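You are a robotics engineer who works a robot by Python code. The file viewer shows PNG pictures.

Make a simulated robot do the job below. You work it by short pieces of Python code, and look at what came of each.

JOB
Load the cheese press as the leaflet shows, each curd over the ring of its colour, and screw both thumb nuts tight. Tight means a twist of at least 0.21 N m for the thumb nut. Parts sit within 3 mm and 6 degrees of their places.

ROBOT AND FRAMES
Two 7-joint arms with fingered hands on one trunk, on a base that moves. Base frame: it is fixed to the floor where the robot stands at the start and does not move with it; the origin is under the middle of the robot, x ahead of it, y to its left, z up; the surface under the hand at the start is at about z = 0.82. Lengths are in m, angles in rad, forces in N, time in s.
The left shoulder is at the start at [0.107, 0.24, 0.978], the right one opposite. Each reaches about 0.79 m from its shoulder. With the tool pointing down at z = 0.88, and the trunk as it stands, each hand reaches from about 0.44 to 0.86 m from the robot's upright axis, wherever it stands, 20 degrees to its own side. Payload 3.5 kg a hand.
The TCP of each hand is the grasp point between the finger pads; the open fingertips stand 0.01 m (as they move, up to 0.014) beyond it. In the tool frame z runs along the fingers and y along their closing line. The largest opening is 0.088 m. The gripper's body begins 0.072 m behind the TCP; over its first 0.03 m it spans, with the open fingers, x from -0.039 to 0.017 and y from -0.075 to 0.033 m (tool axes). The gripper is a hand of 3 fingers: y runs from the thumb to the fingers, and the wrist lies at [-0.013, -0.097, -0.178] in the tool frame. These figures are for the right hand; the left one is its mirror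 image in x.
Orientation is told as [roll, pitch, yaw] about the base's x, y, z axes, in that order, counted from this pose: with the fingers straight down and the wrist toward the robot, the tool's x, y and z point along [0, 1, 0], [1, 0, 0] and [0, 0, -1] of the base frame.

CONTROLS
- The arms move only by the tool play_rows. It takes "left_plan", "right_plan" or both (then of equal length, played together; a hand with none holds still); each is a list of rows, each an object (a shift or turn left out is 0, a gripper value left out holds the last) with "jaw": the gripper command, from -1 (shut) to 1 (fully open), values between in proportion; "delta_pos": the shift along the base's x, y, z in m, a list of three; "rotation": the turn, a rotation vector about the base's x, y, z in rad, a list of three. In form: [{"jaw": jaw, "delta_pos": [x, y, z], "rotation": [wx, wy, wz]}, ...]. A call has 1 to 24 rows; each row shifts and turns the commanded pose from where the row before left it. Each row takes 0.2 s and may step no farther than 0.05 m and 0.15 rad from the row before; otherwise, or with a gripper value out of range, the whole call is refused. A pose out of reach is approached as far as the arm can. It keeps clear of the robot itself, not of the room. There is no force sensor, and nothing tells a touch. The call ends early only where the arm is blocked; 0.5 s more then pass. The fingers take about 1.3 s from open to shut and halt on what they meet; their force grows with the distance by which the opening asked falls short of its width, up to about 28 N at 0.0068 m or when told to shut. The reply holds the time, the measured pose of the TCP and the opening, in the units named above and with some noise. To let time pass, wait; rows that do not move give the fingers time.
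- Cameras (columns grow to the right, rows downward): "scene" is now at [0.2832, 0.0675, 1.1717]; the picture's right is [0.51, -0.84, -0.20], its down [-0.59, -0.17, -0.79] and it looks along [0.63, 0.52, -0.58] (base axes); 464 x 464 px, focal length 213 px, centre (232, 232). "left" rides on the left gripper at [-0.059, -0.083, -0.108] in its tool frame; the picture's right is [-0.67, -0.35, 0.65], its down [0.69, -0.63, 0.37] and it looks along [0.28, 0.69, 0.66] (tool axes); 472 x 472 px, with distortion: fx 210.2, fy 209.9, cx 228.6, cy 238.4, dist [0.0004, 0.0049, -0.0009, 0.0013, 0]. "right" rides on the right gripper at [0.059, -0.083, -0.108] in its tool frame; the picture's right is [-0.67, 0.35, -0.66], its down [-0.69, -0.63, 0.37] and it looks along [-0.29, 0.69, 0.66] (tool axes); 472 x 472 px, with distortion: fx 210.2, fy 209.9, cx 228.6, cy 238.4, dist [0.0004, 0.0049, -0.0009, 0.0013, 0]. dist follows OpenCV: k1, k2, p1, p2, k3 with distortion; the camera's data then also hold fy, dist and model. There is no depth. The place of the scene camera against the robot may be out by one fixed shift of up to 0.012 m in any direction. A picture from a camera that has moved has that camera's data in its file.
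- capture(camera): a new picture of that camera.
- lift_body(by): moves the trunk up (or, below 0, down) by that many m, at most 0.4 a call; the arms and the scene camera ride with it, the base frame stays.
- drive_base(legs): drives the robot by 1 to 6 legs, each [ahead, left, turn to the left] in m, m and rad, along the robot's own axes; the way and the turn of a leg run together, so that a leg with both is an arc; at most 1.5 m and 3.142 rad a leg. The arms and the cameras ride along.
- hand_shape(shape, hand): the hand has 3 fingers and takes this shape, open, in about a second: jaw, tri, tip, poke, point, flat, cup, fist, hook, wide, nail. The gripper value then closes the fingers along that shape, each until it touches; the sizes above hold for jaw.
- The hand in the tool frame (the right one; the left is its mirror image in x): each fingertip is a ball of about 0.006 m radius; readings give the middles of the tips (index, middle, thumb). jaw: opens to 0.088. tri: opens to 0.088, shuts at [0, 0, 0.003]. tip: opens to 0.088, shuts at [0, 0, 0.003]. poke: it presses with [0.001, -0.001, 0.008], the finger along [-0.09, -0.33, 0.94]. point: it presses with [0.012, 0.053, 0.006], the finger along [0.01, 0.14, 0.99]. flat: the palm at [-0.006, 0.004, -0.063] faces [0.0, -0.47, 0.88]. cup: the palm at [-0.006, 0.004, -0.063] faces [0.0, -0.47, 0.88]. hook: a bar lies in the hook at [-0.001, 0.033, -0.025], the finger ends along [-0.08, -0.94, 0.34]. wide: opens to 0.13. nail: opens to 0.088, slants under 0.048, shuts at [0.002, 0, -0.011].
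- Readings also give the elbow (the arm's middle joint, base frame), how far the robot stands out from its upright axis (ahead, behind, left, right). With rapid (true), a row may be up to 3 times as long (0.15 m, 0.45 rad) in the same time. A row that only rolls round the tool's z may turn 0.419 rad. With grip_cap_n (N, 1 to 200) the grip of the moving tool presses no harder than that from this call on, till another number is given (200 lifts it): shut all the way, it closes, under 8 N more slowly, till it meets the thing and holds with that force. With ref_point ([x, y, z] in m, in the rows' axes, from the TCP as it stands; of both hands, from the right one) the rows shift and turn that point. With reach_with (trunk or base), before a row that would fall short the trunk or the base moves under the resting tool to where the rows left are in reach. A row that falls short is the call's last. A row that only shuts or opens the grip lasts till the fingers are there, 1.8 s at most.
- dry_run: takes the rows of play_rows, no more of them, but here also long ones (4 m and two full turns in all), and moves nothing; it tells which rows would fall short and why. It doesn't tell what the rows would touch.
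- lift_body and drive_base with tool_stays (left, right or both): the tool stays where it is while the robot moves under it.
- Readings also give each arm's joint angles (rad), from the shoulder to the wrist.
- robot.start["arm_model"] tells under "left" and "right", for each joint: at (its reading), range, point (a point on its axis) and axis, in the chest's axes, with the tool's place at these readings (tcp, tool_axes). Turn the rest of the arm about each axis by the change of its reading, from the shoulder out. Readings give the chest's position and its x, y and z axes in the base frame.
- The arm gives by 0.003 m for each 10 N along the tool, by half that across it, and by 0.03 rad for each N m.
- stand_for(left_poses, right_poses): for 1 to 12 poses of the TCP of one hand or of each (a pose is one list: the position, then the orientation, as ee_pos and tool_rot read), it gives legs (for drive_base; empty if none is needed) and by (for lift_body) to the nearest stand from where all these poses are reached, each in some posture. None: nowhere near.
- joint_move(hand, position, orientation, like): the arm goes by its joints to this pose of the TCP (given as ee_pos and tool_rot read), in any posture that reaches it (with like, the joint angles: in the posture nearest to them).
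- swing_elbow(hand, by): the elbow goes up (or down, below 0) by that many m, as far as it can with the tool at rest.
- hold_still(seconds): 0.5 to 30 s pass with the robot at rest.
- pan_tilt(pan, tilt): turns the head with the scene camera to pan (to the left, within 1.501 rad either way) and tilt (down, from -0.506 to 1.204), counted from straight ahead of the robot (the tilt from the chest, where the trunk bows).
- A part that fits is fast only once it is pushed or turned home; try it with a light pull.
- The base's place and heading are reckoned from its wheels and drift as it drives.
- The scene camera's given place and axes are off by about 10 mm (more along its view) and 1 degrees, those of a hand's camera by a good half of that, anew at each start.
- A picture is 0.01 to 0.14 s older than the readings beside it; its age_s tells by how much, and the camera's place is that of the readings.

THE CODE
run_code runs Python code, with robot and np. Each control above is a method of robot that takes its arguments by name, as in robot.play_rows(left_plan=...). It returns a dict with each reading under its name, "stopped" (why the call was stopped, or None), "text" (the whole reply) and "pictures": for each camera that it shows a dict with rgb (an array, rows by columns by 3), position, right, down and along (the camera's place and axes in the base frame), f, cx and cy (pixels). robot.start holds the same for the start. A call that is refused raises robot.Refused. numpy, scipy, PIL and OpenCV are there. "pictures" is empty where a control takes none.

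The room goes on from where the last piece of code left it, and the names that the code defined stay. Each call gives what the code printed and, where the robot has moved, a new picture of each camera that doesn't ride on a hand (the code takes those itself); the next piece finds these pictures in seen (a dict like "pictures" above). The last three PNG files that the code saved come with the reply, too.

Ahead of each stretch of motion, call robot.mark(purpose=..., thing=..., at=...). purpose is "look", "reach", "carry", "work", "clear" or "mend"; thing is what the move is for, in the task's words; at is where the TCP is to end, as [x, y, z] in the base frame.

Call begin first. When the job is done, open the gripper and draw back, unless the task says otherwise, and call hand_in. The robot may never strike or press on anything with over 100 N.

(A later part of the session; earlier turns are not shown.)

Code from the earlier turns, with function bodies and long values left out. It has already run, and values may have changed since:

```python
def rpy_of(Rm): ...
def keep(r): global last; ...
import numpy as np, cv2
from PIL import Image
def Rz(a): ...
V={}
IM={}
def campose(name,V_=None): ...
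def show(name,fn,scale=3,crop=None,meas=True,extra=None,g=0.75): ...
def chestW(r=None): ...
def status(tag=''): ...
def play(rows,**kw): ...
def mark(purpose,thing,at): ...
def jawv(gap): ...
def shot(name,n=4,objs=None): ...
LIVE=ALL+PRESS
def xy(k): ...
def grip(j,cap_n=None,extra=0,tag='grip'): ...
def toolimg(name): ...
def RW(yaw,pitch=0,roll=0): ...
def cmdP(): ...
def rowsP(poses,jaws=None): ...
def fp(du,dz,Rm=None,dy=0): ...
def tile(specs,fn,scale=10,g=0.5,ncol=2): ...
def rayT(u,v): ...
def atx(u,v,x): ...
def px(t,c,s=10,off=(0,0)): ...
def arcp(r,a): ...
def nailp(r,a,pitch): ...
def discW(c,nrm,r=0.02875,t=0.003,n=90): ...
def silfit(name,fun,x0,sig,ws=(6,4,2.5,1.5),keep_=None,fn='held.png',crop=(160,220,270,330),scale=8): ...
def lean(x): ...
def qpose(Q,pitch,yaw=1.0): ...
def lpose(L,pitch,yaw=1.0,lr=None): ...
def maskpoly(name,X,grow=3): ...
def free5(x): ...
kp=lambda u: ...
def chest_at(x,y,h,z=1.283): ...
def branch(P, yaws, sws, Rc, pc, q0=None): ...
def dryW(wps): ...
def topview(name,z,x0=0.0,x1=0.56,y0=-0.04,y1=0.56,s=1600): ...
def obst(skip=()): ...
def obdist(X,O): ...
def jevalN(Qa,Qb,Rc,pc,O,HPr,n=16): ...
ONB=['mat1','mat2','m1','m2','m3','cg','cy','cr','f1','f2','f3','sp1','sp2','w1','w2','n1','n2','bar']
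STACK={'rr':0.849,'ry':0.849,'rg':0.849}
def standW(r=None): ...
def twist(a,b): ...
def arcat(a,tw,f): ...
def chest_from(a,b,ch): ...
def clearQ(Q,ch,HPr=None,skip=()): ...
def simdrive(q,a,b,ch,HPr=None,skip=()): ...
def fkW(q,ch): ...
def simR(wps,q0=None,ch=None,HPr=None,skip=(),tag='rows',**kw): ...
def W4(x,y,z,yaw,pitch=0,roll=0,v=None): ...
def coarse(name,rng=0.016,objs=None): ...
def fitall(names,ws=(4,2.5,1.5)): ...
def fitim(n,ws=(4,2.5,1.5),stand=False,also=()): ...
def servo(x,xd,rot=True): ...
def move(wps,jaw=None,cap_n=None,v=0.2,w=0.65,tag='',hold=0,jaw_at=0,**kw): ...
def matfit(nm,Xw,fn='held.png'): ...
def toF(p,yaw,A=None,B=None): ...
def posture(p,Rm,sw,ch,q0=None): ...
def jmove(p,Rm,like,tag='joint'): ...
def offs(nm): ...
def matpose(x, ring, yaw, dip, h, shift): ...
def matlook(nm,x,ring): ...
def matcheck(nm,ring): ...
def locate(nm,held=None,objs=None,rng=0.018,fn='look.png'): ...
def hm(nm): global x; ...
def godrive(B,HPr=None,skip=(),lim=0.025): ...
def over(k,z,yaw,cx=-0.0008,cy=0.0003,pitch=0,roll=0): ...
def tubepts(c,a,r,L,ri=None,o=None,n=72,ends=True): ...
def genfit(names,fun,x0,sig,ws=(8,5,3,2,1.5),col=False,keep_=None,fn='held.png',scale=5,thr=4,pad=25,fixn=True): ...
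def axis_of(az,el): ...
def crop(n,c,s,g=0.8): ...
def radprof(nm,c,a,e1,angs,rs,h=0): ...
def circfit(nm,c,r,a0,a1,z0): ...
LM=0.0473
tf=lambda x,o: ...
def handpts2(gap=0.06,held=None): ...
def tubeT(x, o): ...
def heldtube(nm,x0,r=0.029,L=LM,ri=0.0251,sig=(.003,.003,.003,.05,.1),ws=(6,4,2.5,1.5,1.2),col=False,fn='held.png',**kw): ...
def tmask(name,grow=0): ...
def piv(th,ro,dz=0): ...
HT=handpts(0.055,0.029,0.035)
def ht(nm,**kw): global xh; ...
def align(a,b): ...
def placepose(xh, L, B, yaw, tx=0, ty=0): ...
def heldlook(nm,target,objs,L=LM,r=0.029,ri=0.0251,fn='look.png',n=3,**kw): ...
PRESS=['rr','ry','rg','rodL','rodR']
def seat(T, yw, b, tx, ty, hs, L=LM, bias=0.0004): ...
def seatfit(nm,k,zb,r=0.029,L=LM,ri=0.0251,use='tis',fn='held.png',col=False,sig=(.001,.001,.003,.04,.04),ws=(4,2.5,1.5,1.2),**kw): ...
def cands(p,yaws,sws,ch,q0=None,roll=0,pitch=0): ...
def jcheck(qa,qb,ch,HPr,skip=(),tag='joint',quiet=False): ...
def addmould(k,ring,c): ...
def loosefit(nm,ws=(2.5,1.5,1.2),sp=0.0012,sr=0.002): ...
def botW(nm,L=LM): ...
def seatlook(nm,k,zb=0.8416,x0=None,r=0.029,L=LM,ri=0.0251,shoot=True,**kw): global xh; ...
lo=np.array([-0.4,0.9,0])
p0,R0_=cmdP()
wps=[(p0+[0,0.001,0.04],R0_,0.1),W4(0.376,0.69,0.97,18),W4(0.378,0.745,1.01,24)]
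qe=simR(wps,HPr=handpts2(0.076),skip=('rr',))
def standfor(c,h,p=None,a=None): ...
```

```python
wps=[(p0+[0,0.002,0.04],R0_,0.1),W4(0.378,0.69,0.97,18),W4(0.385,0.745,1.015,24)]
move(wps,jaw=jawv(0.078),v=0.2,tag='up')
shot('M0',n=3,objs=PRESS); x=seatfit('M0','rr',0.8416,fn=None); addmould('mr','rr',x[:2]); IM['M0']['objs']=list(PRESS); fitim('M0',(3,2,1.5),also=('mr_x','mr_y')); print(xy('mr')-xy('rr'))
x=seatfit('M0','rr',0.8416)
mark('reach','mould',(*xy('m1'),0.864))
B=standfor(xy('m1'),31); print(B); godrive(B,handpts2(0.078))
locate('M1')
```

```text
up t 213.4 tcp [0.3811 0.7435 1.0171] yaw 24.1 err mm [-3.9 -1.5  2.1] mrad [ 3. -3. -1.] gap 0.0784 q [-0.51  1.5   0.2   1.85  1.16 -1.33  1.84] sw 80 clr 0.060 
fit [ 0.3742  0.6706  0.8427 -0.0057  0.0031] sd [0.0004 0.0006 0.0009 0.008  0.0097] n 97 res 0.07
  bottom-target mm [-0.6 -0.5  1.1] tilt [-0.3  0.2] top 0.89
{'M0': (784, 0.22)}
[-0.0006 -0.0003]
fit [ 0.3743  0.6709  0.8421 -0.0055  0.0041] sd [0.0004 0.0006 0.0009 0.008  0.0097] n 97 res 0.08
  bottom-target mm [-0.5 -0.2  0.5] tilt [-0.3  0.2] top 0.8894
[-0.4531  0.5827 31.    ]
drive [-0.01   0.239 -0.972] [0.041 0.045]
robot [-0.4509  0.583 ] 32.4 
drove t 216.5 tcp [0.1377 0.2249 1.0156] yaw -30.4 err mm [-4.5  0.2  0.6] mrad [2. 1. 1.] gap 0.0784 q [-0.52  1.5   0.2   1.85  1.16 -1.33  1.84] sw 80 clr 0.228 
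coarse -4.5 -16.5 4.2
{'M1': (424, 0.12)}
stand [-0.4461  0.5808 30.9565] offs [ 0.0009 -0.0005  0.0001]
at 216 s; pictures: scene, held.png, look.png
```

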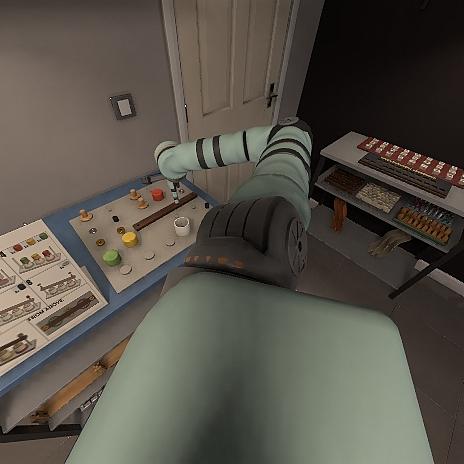

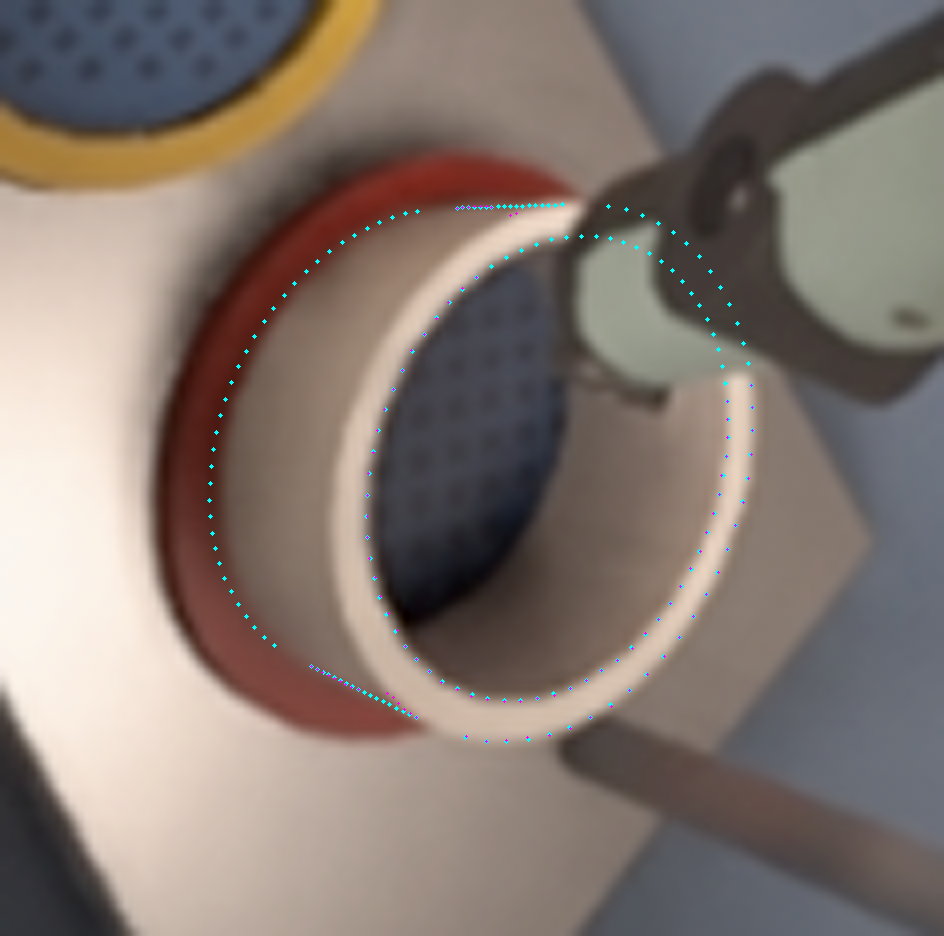

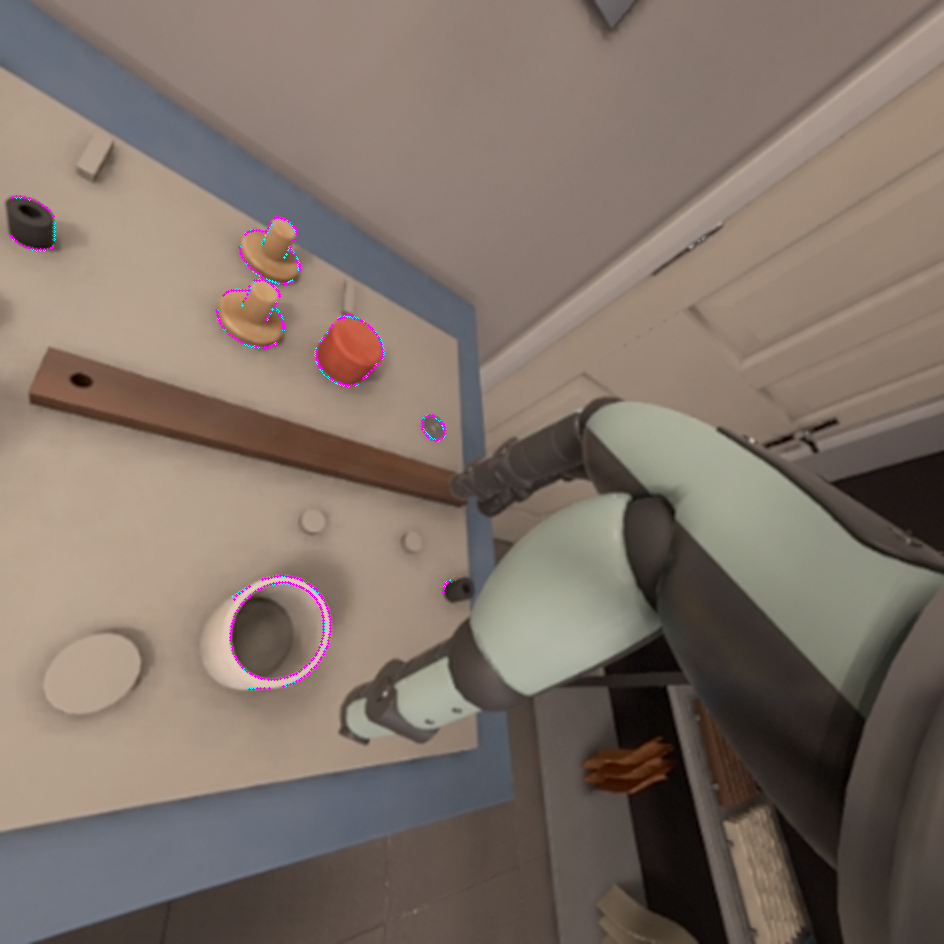

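```python
print(last['right_fingertips']); OFF=offs('M1')[0]
p1,R1=over('m1',0.915,-31); p2,R2=over('m1',0.866,-31)
move([(p1,R1,0.18),(p2,R2,0.07)],tag='down')
shot('M2',n=3); tmask('M2'); xh=heldtube('M2',[0,0,0.011,0,0],sig=(.003,.003,.003,.01,.01))
```

```text
[[0.0048, 0.0419, 0.0052], [-0.0103, 0.0439, 0.0026], [0.0005, -0.0463, 0.0017]]
down t 219.2 tcp [0.1298 0.2107 0.8654] yaw -31.3 err mm [-0.7 -1.1 -0.5] mrad [ 3. -1.  6.] gap 0.0784 q [-0.23  1.17 -0.18  1.6   0.76 -1.16  1.78] sw 89 clr 0.216 
fit [ 0.0001  0.0008  0.0108 -0.0046 -0.0029] sd [0.0001 0.0002 0.0004 0.0046 0.0049] n 109 res 0.12
  tool mm [ 0.1  0.8 10.8] tilt [-0.3 -0.2]
at 219 s; pictures: scene, held.png
```

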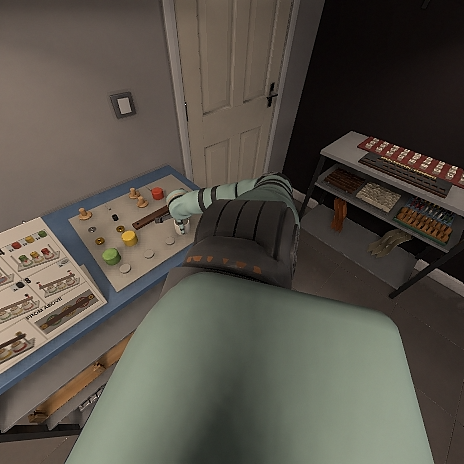

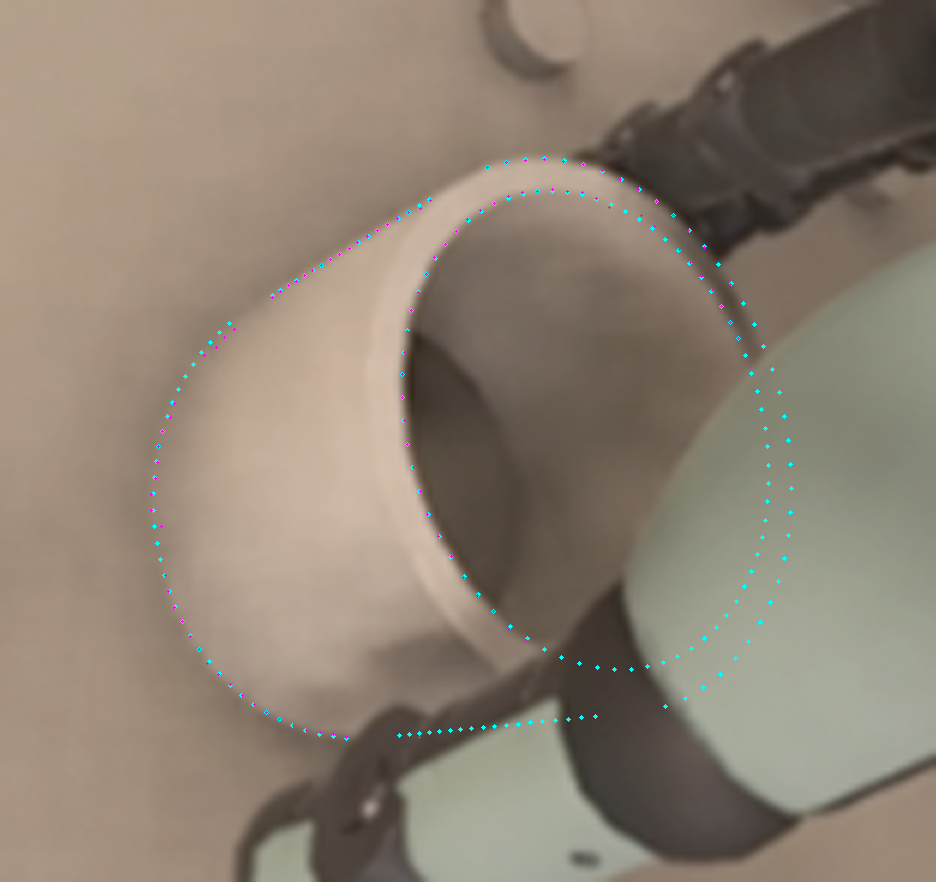

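```python
grip(-1,9)
ONB.remove('m1'); LIVE.remove('m1')
```

```text
grip t 221.0 tcp [0.1303 0.2107 0.8658] yaw -31.3 err mm [-0.3 -1.  -0.1] mrad [ 3. -1.  6.] gap 0.0586 q [-0.23  1.17 -0.18  1.6   0.76 -1.16  1.78] sw 89 clr 0.216 
   tips [[0.0051, 0.0396, 0.0047], [-0.0091, 0.0335, 0.0035], [-0.0001, -0.0311, 0.0028]]
at 221 s; pictures: scene
```

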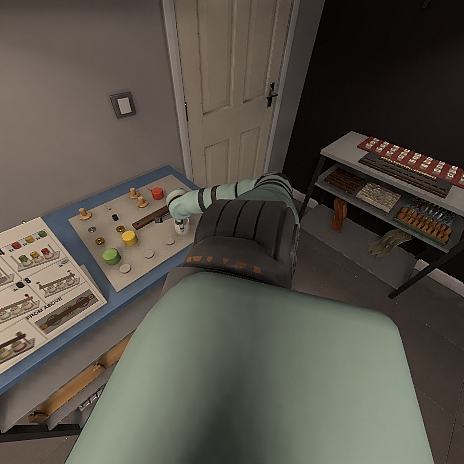

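```python
mark('carry','mould',(*xy('ry'),0.875))
p0,R0_=cmdP()
move([(p0+[0,0,0.03],R0_,0.1),(p0+[0.004,0,0.172],R0_)],v=0.2,tag='lift'); print(last['right_fingertips'])
shot('M3',n=3); ht('M3')
B=standfor(xy('ry')+[0.006,-0.004],87.5); print(B); godrive(B,HT)
locate('M4',held=ht,objs=PRESS); print(last['right_fingertips'])
```

```text
lift t 222.9 tcp [0.1339 0.2107 1.0372] yaw -31.3 err mm [-0.7 -1.  -0.7] mrad [3. 1. 6.] gap 0.0582 q [-0.61  1.54  0.34  1.87  1.24 -1.35  1.82] sw 79 clr 0.246 
[[0.0051, 0.0396, 0.0047], [-0.0094, 0.0317, 0.0026], [0.0007, -0.0312, 0.0024]]
fit [ 0.0003  0.0019  0.0109 -0.0008  0.0118] sd [0.0001 0.0003 0.0004 0.0058 0.005 ] n 106 res 0.11
  tool mm [ 0.3  1.9 10.9] tilt [-0.   0.7]
[-0.2492  0.4713 87.5   ]
drive [ 0.007 -0.235  0.987] [0.058 0.018]
robot [-0.251   0.4756] 87.7 
drove t 226.3 tcp [0.3774 0.7571 1.0383] yaw 26.3 err mm [ 1.4 -1.4  0.4] mrad [ 4. -3. -9.] gap 0.0592 q [-0.62  1.54  0.35  1.88  1.23 -1.35  1.81] sw 80 clr 0.072 
fit [-0.0005  0.0014  0.0113 -0.0088  0.0169] sd [0.0001 0.0003 0.0004 0.0052 0.0049] n 105 res 0.11
  tool mm [-0.5  1.4 11.3] tilt [-0.5  1. ]
coarse -4.5 12.0 4.55
{'M4': (758, 0.21)}
stand [-0.2527  0.4762 88.7957] offs [ 0.0004  0.0009 -0.0008]
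[[0.0052, 0.0381, 0.005], [-0.0098, 0.032, 0.0042], [-0.0004, -0.031, 0.0032]]
at 226 s; pictures: scene, held.png, look.png
```

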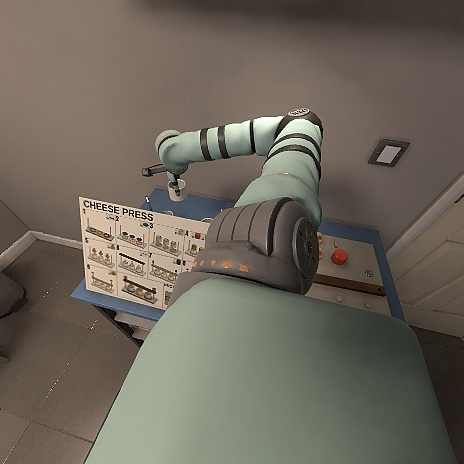

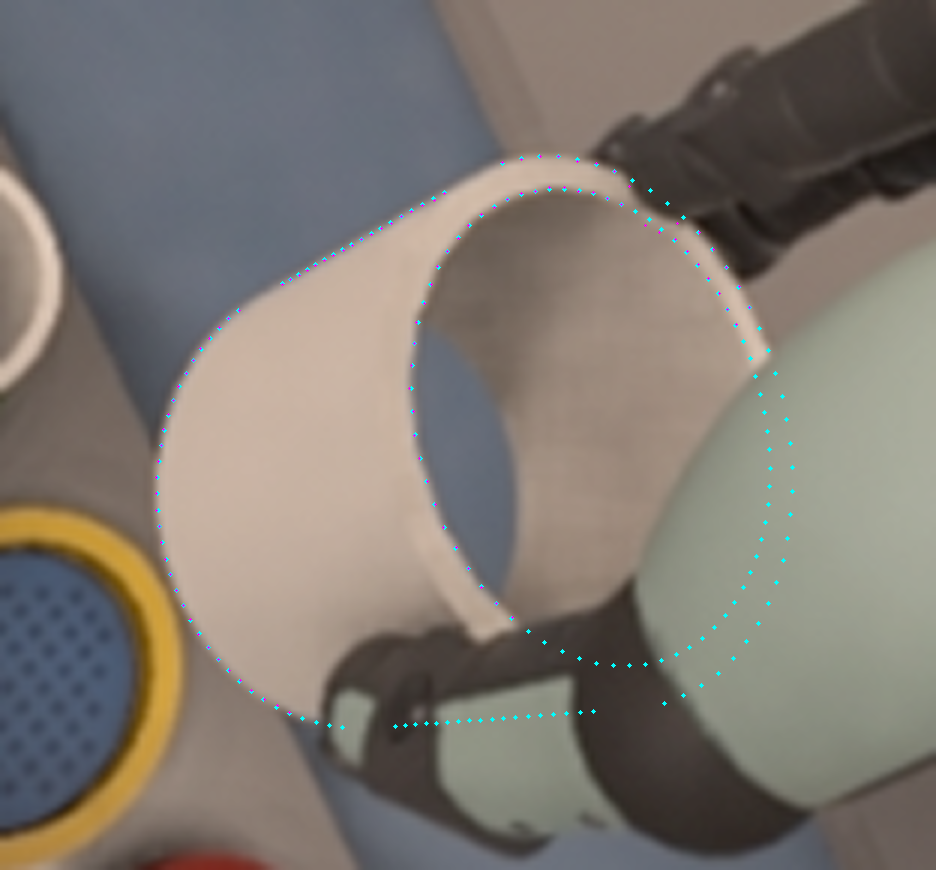

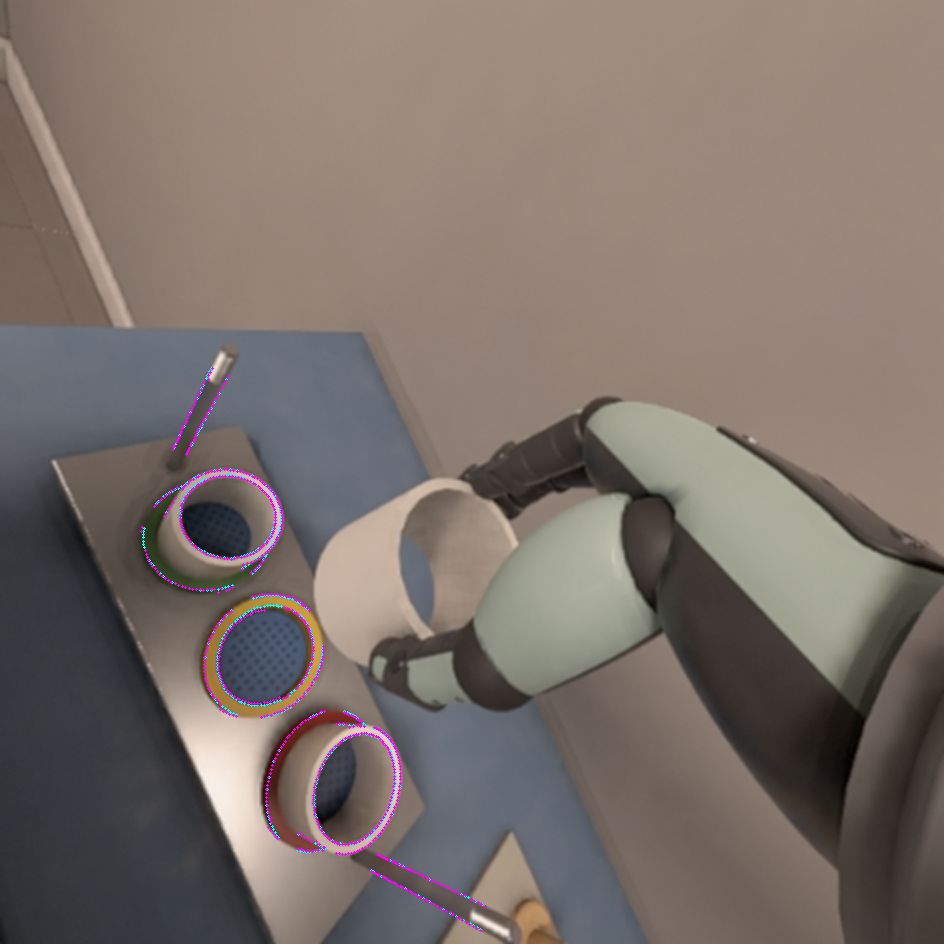

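```python
def insert(T,yw,b,tx,ty,st,L=LM,tag='insert'):
    p0,R0_=cmdP(); aT=tubeT(xh,0); O=b-(p0+R0_@(xh[:3]-aT*L/2)); R1=RW(yw); lo=-np.tan(np.radians(tx))*R1[:,0]+np.tan(np.radians(ty))*R1[:,1]; lo/=np.linalg.norm(lo)+1e-9; ps=[]
    for h,f,s in st:
        p,Rm=placepose(xh,L,T+[0,0,h*1e-3]+s*1e-3*lo,yw,tx*f,ty*f); ps.append((p-O,Rm))
    play(rowsP(ps)); status(tag)
OFF=offs('M4')[0]; T=np.r_[xy('ry'),V['ring_z1']]; yw=24; tx,ty=3,4
ph,Rh=placepose(xh,LM,T+[0,0,0.008],yw,tx,ty); print(ph,np.degrees(rpy_of(Rh)))
wps=[(ph-OFF+[0,0,0.055],Rh,0.17),(ph-OFF,Rh,0.08)]
simR(wps,HPr=handpts2(0.056),skip=('ry',))
move(wps,tag='hover')
b,a=heldlook('M5',T,PRESS); loosefit('M5'); b,a=botW('M5'); print(((b-T)*1000).round(1))
```

```text
[0.3743 0.7556 0.891 ] [ 2.038   4.4929 24.1737]
rows leaf 0.044 obj 0.039 (end 0.039) margin 0.60 j1 sw 78>83 [-0.3   1.28 -0.12  1.64  0.95 -1.15  1.78]
hover t 228.4 tcp [0.374  0.7574 0.8901] yaw 24.3 err mm [ 0.1  2.7 -1.6] mrad [-6. -1. -2.] gap 0.0584 q [-0.3   1.25 -0.09  1.63  0.94 -1.15  1.75] sw 85 clr 0.056 
fit [ 0.0005  0.0015  0.0112 -0.0068  0.0261] sd [0.0001 0.0003 0.0004 0.0054 0.0049] n 104 res 0.11
  tool mm [ 0.5  1.5 11.2] tilt [-0.4  1.5]
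{'M5': (988, 0.27)}
bottom - target mm [-0.   3.8  8. ] axis deg [ 4.9 -1.8] offs [ 0.7  3.4 -0.9]
{'M5': (986, 0.24)}
[-0.  4.  8.]
at 228 s; pictures: scene, held.png, look.png
```

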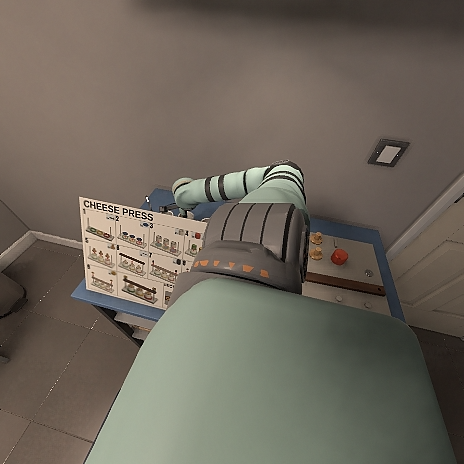

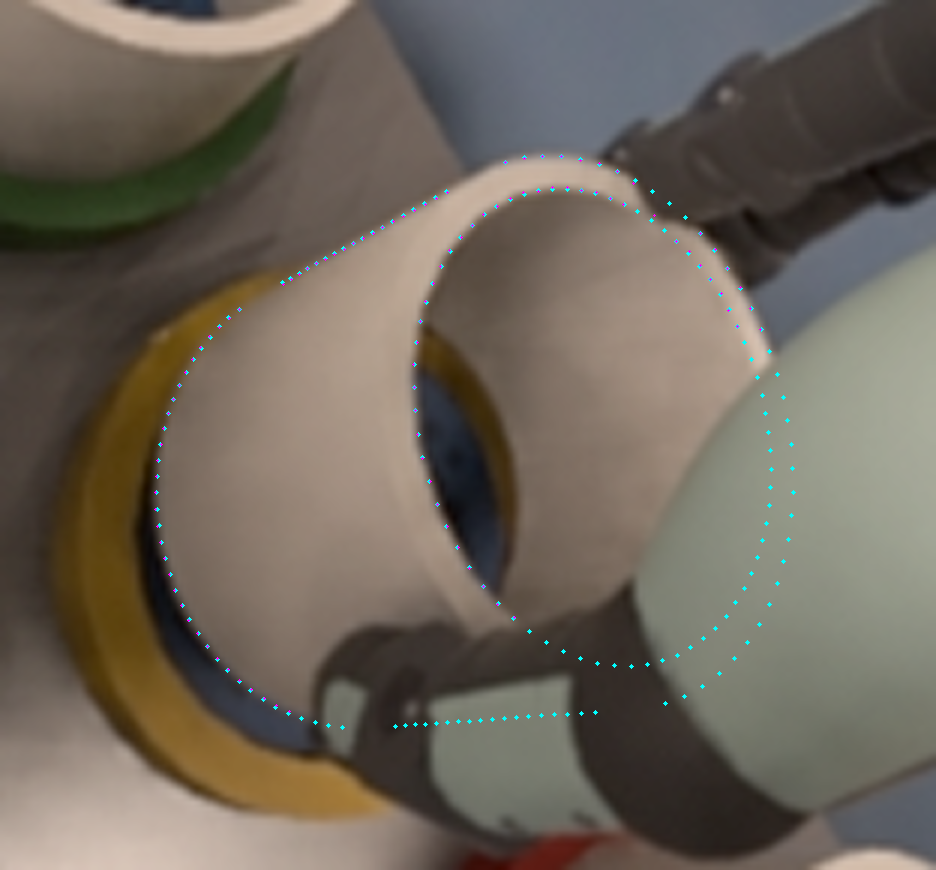

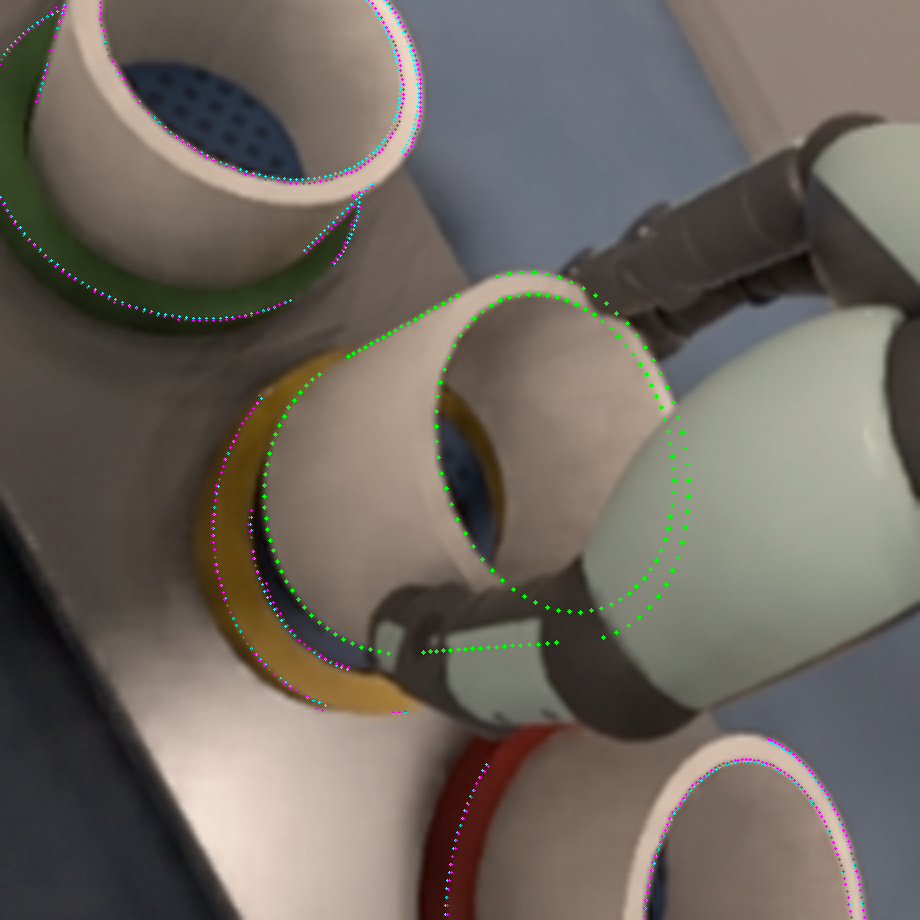

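```python
insert(T,yw,b-[0,0.001,0],tx,ty,[(6.5,1,-0.5),(4.5,1,-0.5)])
def relook(nm,T,L=LM,r=0.029,ri=0.0251,fn='look.png',**kw):
    shot(nm,n=3,objs=PRESS); ht(nm,r=r,L=L,ri=ri,fn=None,**kw); fitim(nm,(5,3)); loosefit(nm); b,a=botW(nm,L); pt,Rt=toolimg(nm)
    print('bottom - target mm',((b-T)*1000).round(1),'axis deg',np.degrees(a[:2]).round(1),'offs',(offs(nm)[0]*1000).round(1)); show(nm,fn,4,(90,170,320,400),extra=tubepts(pt+Rt@xh[:3],a,r,L,ri,campose(nm)[0])[0]); return b,a
b,a=relook('M6',T)
```

```text
insert t 229.1 tcp [0.3721 0.7554 0.8881] yaw 24.2 err mm [-1.2  3.3 -0.2] mrad [ 2.  2. -1.] gap 0.0584 q [-0.31  1.25 -0.1   1.64  0.93 -1.16  1.76] sw 85 clr 0.053 
fit [ 0.0006  0.0014  0.011  -0.0046  0.0358] sd [0.0001 0.0003 0.0004 0.0053 0.0049] n 105 res 0.09
  tool mm [ 0.6  1.4 11. ] tilt [-0.3  2.1]
{'M6': (979, 0.22)}
{'M6': (972, 0.19)}
bottom - target mm [-2.6 -0.1  4.3] axis deg [ 5.3 -1.6] offs [-1.   2.3 -1.3]
at 229 s; pictures: scene, look.png
```

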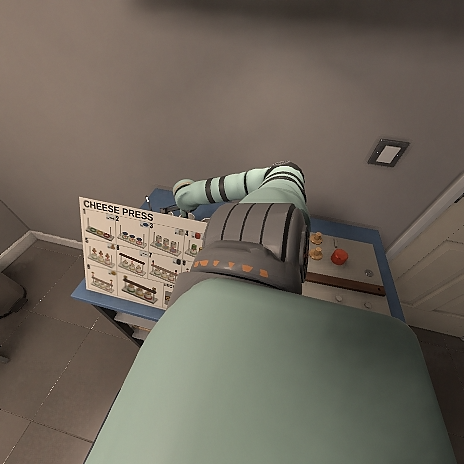

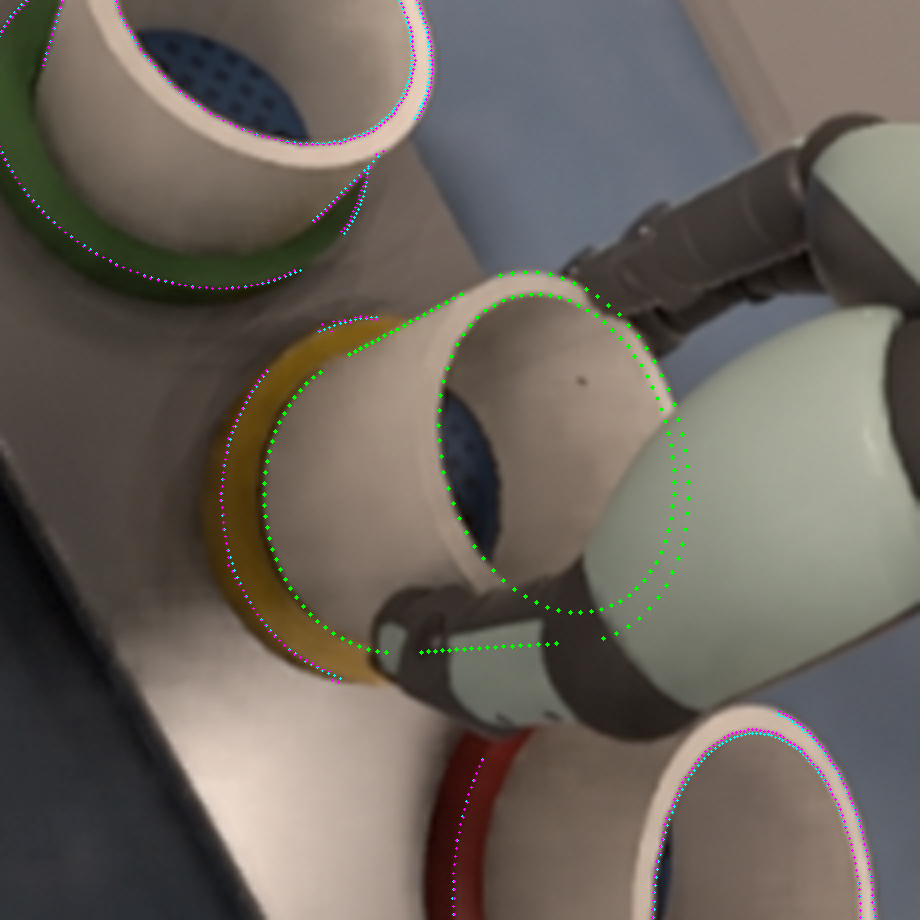

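```python
insert(T,yw,b,tx,ty,[(2.5,1,-1.3),(1,1,-0.3),(0.4,1,0.8)])
b,a=seatlook('M7','ry')
```

```text
insert t 230.2 tcp [0.3749 0.754  0.8825] yaw 24.2 err mm [-1.6  1.7 -1.9] mrad [-4.  0. -1.] gap 0.0584 q [-0.3   1.24 -0.11  1.62  0.92 -1.16  1.75] sw 85 clr 0.053 
fit [ 0.3742  0.7553  0.8516 -0.146   0.0545] sd [0.0017 0.0005 0.0014 0.0251 0.0128] n 45 res 0.64
  bottom-target mm [ 1.4 -0.9 10. ] tilt [-8.4  3.1] top 0.8989
{'M7': (1010, 0.24)}
fit [ 0.3742  0.755   0.8521 -0.1423  0.0578] sd [0.0017 0.0005 0.0012 0.0224 0.0121] n 42 res 0.52
  bottom-target mm [ 1.4 -1.2 10.5] tilt [-8.2  3.3] top 0.8994
  in tool [ 4.3 -2.6  7.9] [-10.2  -7.4] offs [-0.9  1.2 -1.3]
at 230 s; pictures: scene, held.png
```

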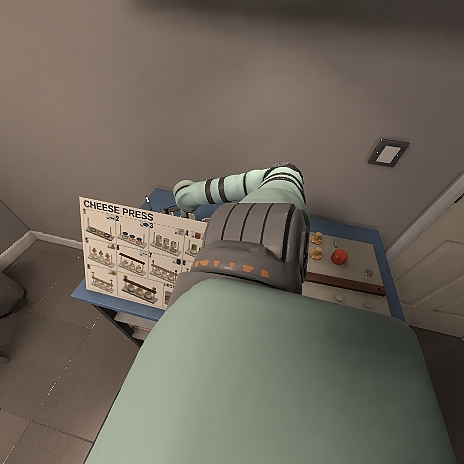

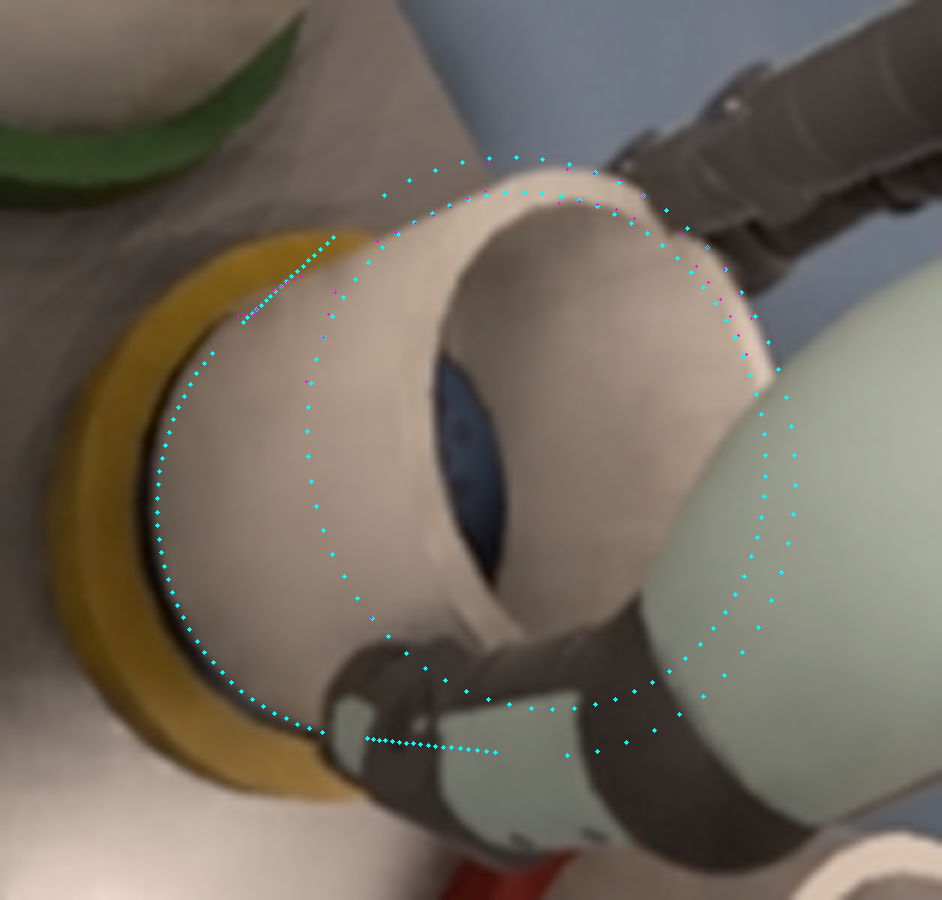

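```python
xh=np.array([0.0006,0.0014,0.011,-0.0046,0.0358]); ht('M7',fn=None); loosefit('M7'); b,a=botW('M7'); print(((b-T)*1000).round(1),np.degrees(a[:2]).round(1))
assert np.abs(b-T)[:2].max()<0.002
insert(T,yw,b,tx,ty,[(-1.5,0.85,0.6),(-3.2,0.55,0.6),(-5,0.25,0.4),(-6.5,0,0.2)])
def seatlook2(nm,k,zb=0.8416,r=0.029,L=LM,ri=0.0251,**kw):
    global xh
    shot(nm,n=3,objs=PRESS); ht(nm,r=r,L=L,ri=ri,fn='held.png',keep_=lambda u,K,P:K!='b',**kw); loosefit(nm,(4,2.5,1.5)); b,a=botW(nm,L)
    print('bottom - seat mm',((b-np.r_[xy(k),zb])*1000).round(1),'axis deg',np.degrees(a[:2]).round(1),'offs',(offs(nm)[0]*1000).round(1)); return b,a
b,a=seatlook2('M8','ry')
```

```text
fit [ 0.0012  0.0013  0.0111 -0.0006  0.0785] sd [0.0001 0.0003 0.0004 0.0055 0.0054] n 106 res 0.13
  tool mm [ 1.2  1.3 11.1] tilt [-0.   4.5]
{'M7': (975, 0.23)}
[0.1 0.3 0.4] [ 6.  -3.4]
insert t 231.4 tcp [0.3716 0.7557 0.8778] yaw 24.1 err mm [-1.3  1.7  0.2] mrad [-4.  1. -2.] gap 0.0584 q [-0.23  1.2  -0.17  1.64  0.82 -1.3   1.84] sw 88 clr 0.034 
fit [0.0008 0.0009 0.0109 0.0027 0.0717] sd [0.0005 0.0013 0.0013 0.0136 0.0061] n 76 res 0.09
  tool mm [ 0.8  0.9 10.9] tilt [0.2 4.1]
{'M8': (980, 0.21)}
bottom - seat mm [0.4 0.5 1. ] axis deg [-0.   0.2] offs [-0.5  2.6 -0.4]
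at 231 s; pictures: scene, held.png
```

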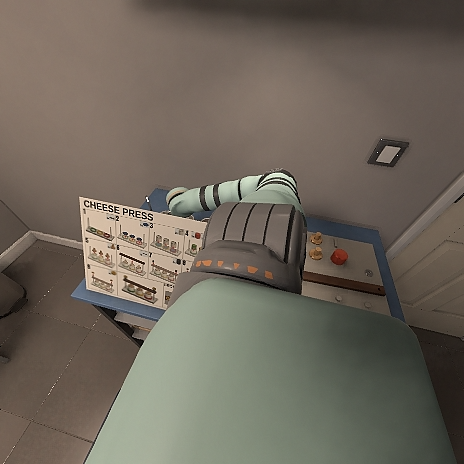

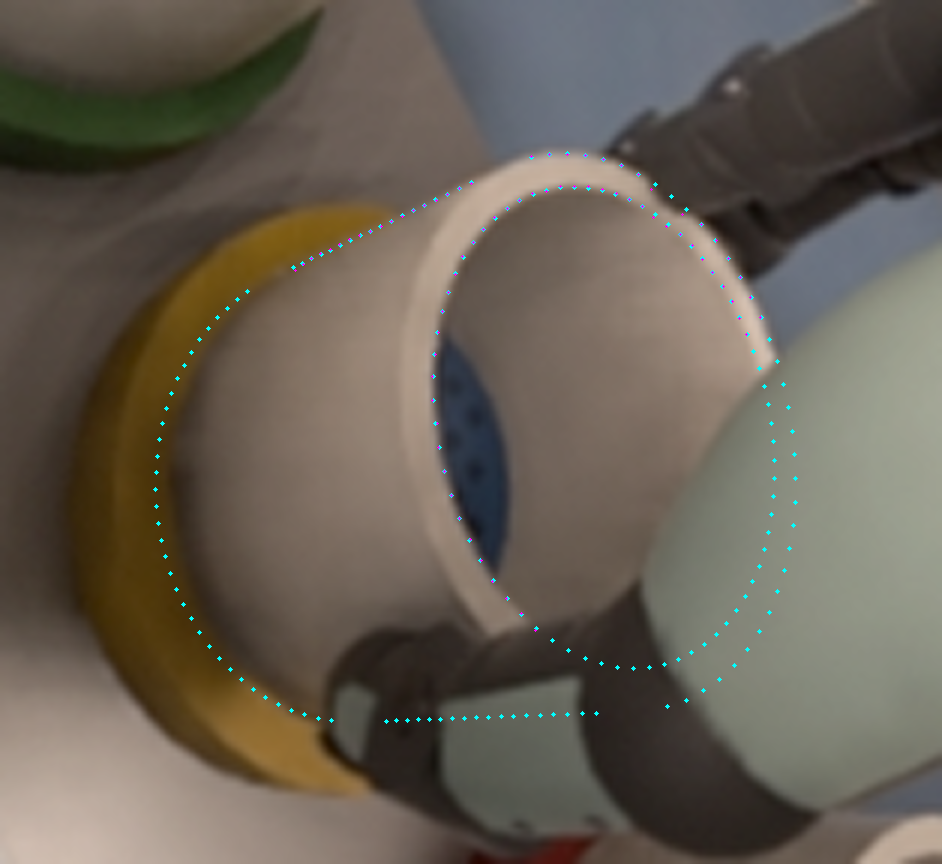

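```python
mark('clear','mould (yellow ring)',(0.36,0.72,1.01))
grip(jawv(0.076),10); STACK['ry']=0.889
p0,R0_=cmdP(); ch=chestW(); H=handpts2(0.076)
for top in [(0.378,0.73,1.0,20),(0.37,0.68,1.01,15),(0.36,0.6,1.02,5)]:
    qe=simR([(p0+[0,0,0.035],R0_),W4(0.375,0.75,0.97,22),W4(*top)],HPr=H,skip=('ry',))
    for y,s in [(-50,120),(-50,135),(-30,125),(-30,140)]:
        qb,ok=posture(np.r_[xy('cr'),0.92],RW(y),s,ch)
        if ok: jcheck(qe,qb,ch,H,tag=f'   {y} {s}')
```

```text
grip t 232.9 tcp [0.3733 0.7565 0.8768] yaw 23.9 err mm [ 0.5  2.5 -0.8] mrad [-3.  1.  1.] gap 0.0785 q [-0.23  1.2  -0.17  1.64  0.81 -1.3   1.84] sw 88 clr 0.035 
   tips [[0.0051, 0.0476, 0.0032], [-0.0089, 0.0434, 0.003], [-0.0001, -0.0454, 0.0034]]
rows leaf 0.037 obj 0.040 (end 0.098) margin 0.48 j1 sw 87>80 [-0.67  1.44  0.32  1.91  1.13 -1.38  1.94]
   -50 120 leaf 0.050 obj 0.023 wall 0.091 tilt 10 len 0.62 dev 0.104 dq 1.33 zmin 0.920 zmax 1.000 margin 0.25 [-0.9   0.11  1.29  1.69  0.78 -1.49  1.49]
   -50 135 leaf 0.050 obj 0.047 wall 0.067 tilt 14 len 0.66 dev 0.136 dq 1.36 zmin 0.920 zmax 1.026 margin 0.44 [-0.71  0.08  1.52  1.69  0.71 -1.57  1.31]
   -30 125 leaf 0.050 obj 0.029 wall 0.086 tilt 11 len 0.62 dev 0.109 dq 1.40 zmin 0.920 zmax 1.002 margin 0.30 [-0.85  0.04  1.43  1.67  0.88 -1.29  0.91]
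   -30 140 leaf 0.050 obj 0.047 wall 0.062 tilt 15 len 0.68 dev 0.145 dq 1.40 zmin 0.920 zmax 1.040 margin 0.44 [-0.66  0.04  1.66  1.67  0.84 -1.41  0.75]
rows leaf 0.037 obj 0.040 (end 0.068) margin 0.26 j1 sw 87>81 [-0.9   1.35  0.53  2.04  1.13 -1.47  2.03]
   -50 120 leaf 0.050 obj 0.032 wall 0.090 tilt 10 len 0.59 dev 0.115 dq 1.23 zmin 0.920 zmax 1.019 margin 0.25 [-0.9   0.11  1.29  1.69  0.78 -1.49  1.49]
   -50 135 leaf 0.050 obj 0.047 wall 0.068 tilt 15 len 0.64 dev 0.150 dq 1.27 zmin 0.920 zmax 1.052 margin 0.44 [-0.71  0.08  1.52  1.69  0.71 -1.57  1.31]
   -30 125 leaf 0.050 obj 0.039 wall 0.085 tilt 10 len 0.59 dev 0.121 dq 1.30 zmin 0.920 zmax 1.026 margin 0.30 [-0.85  0.04  1.43  1.67  0.88 -1.29  0.91]
   -30 140 leaf 0.050 obj 0.047 wall 0.064 tilt 15 len 0.65 dev 0.159 dq 1.31 zmin 0.920 zmax 1.065 margin 0.44 [-0.66  0.04  1.66  1.67  0.84 -1.41  0.75]
rows leaf 0.037 obj 0.035 (end 0.040) margin 0.25 j1 sw 87>99 [-0.9   0.95  0.72  2.22  1.15 -1.81  2.01]
   -50 120 leaf 0.055 obj 0.040 wall 0.124 tilt 6 len 0.48 dev 0.084 dq 0.84 zmin 0.920 zmax 1.020 margin 0.25 [-0.9   0.11  1.29  1.69  0.78 -1.49  1.49]
   -50 135 leaf 0.055 obj 0.040 wall 0.105 tilt 10 len 0.52 dev 0.113 dq 0.88 zmin 0.920 zmax 1.036 margin 0.44 [-0.71  0.08  1.52  1.69  0.71 -1.57  1.31]
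   -30 125 leaf 0.055 obj 0.040 wall 0.119 tilt 6 len 0.49 dev 0.087 dq 1.10 zmin 0.920 zmax 1.021 margin 0.30 [-0.85  0.04  1.43  1.67  0.88 -1.29  0.91]
   -30 140 leaf 0.055 obj 0.040 wall 0.099 tilt 9 len 0.53 dev 0.119 dq 1.26 zmin 0.920 zmax 1.043 margin 0.44 [-0.66  0.04  1.66  1.67  0.84 -1.41  0.75]
at 233 s; pictures: scene
```

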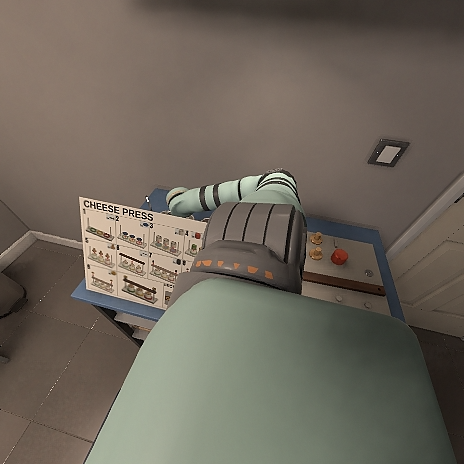

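```python
move([(p0+[0,0,0.035],R0_,0.1),W4(0.378,0.735,1.005,20)],jaw=jawv(0.072),jaw_at=4,v=0.2,tag='up')
shot('N0',n=3,objs=PRESS); x=seatfit('N0','ry',0.8416,fn=None); addmould('my','ry',x[:2]); IM['N0']['objs']=list(PRESS); fitim('N0',(3,2,1.5),also=('my_x','my_y')); print(xy('my')-xy('ry'))
x=seatfit('N0','ry',0.8416); assert abs(x[2]-0.842)<0.002 and np.abs(x[3:]).max()<0.03
ch=chestW(); ph=np.r_[xy('cr'),0.915]; qb,ok=posture(ph,RW(-35),132,ch); i=jcheck(last['right_joint angles'],qb,ch,handpts2(0.072))
def safe(i): assert i['leaf']>0.025 and i['obj']>0.025 and i['wall']>0.04 and i['mg']>0.15 and i['dev']<0.18,i
safe(i); mark('reach','red curd',(*xy('cr'),0.861)); jmove(ph,RW(-35),qb)
shot('N1',n=4); fitim('N1',(6,4,2.5,1.5),True); print(standW(),offs('N1')); show('N1','look.png',2)
Image.fromarray(crop('N1',(110,240,230,360),8,0.7)).save('a.png')
```

```text
up t 234.6 tcp [0.3778 0.7344 1.0073] yaw 20.1 err mm [-0.2 -0.6  2.3] mrad [-3.  5. -2.] gap 0.0752 q [-0.68  1.45  0.35  1.91  1.14 -1.39  1.94] sw 80 clr 0.054 
fit [ 0.3733  0.7553  0.8425 -0.007  -0.0097] sd [0.0007 0.0005 0.0008 0.0132 0.0126] n 140 res 0.09
  bottom-target mm [ 0.5 -0.9  0.9] tilt [-0.4 -0.6] top 0.8898
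{'N0': (824, 0.22)}
[ 0.0013 -0.0001]
fit [0.3735 0.756  0.843  0.0025 0.0036] sd [0.0007 0.0005 0.0008 0.0135 0.0125] n 144 res 0.1
  bottom-target mm [ 0.6 -0.2  1.4] tilt [0.1 0.2] top 0.8903
joint leaf 0.054 obj 0.041 wall 0.073 tilt 13 len 0.65 dev 0.128 dq 1.41 zmin 0.915 zmax 1.024 margin 0.39 [-0.76  0.04  1.52  1.68  0.81 -1.38  0.96]
joint t 237.5 tcp [0.3724 0.1696 0.9167] yaw -35.0 err mm [ 0.5 -0.9  1.7] mrad [ 0.  1. -1.] gap 0.0756 q [-0.78  0.05  1.49  1.66  0.81 -1.35  0.97] sw 129 clr 0.230 
{'N1': (413, 0.32)}
[-0.2522  0.4779 88.5319] (array([ 0.0009, -0.0003, -0.0003]), array([0.0034, 0.0015, 0.0049]))
at 238 s; pictures: scene, held.png, look.png, a.png
```

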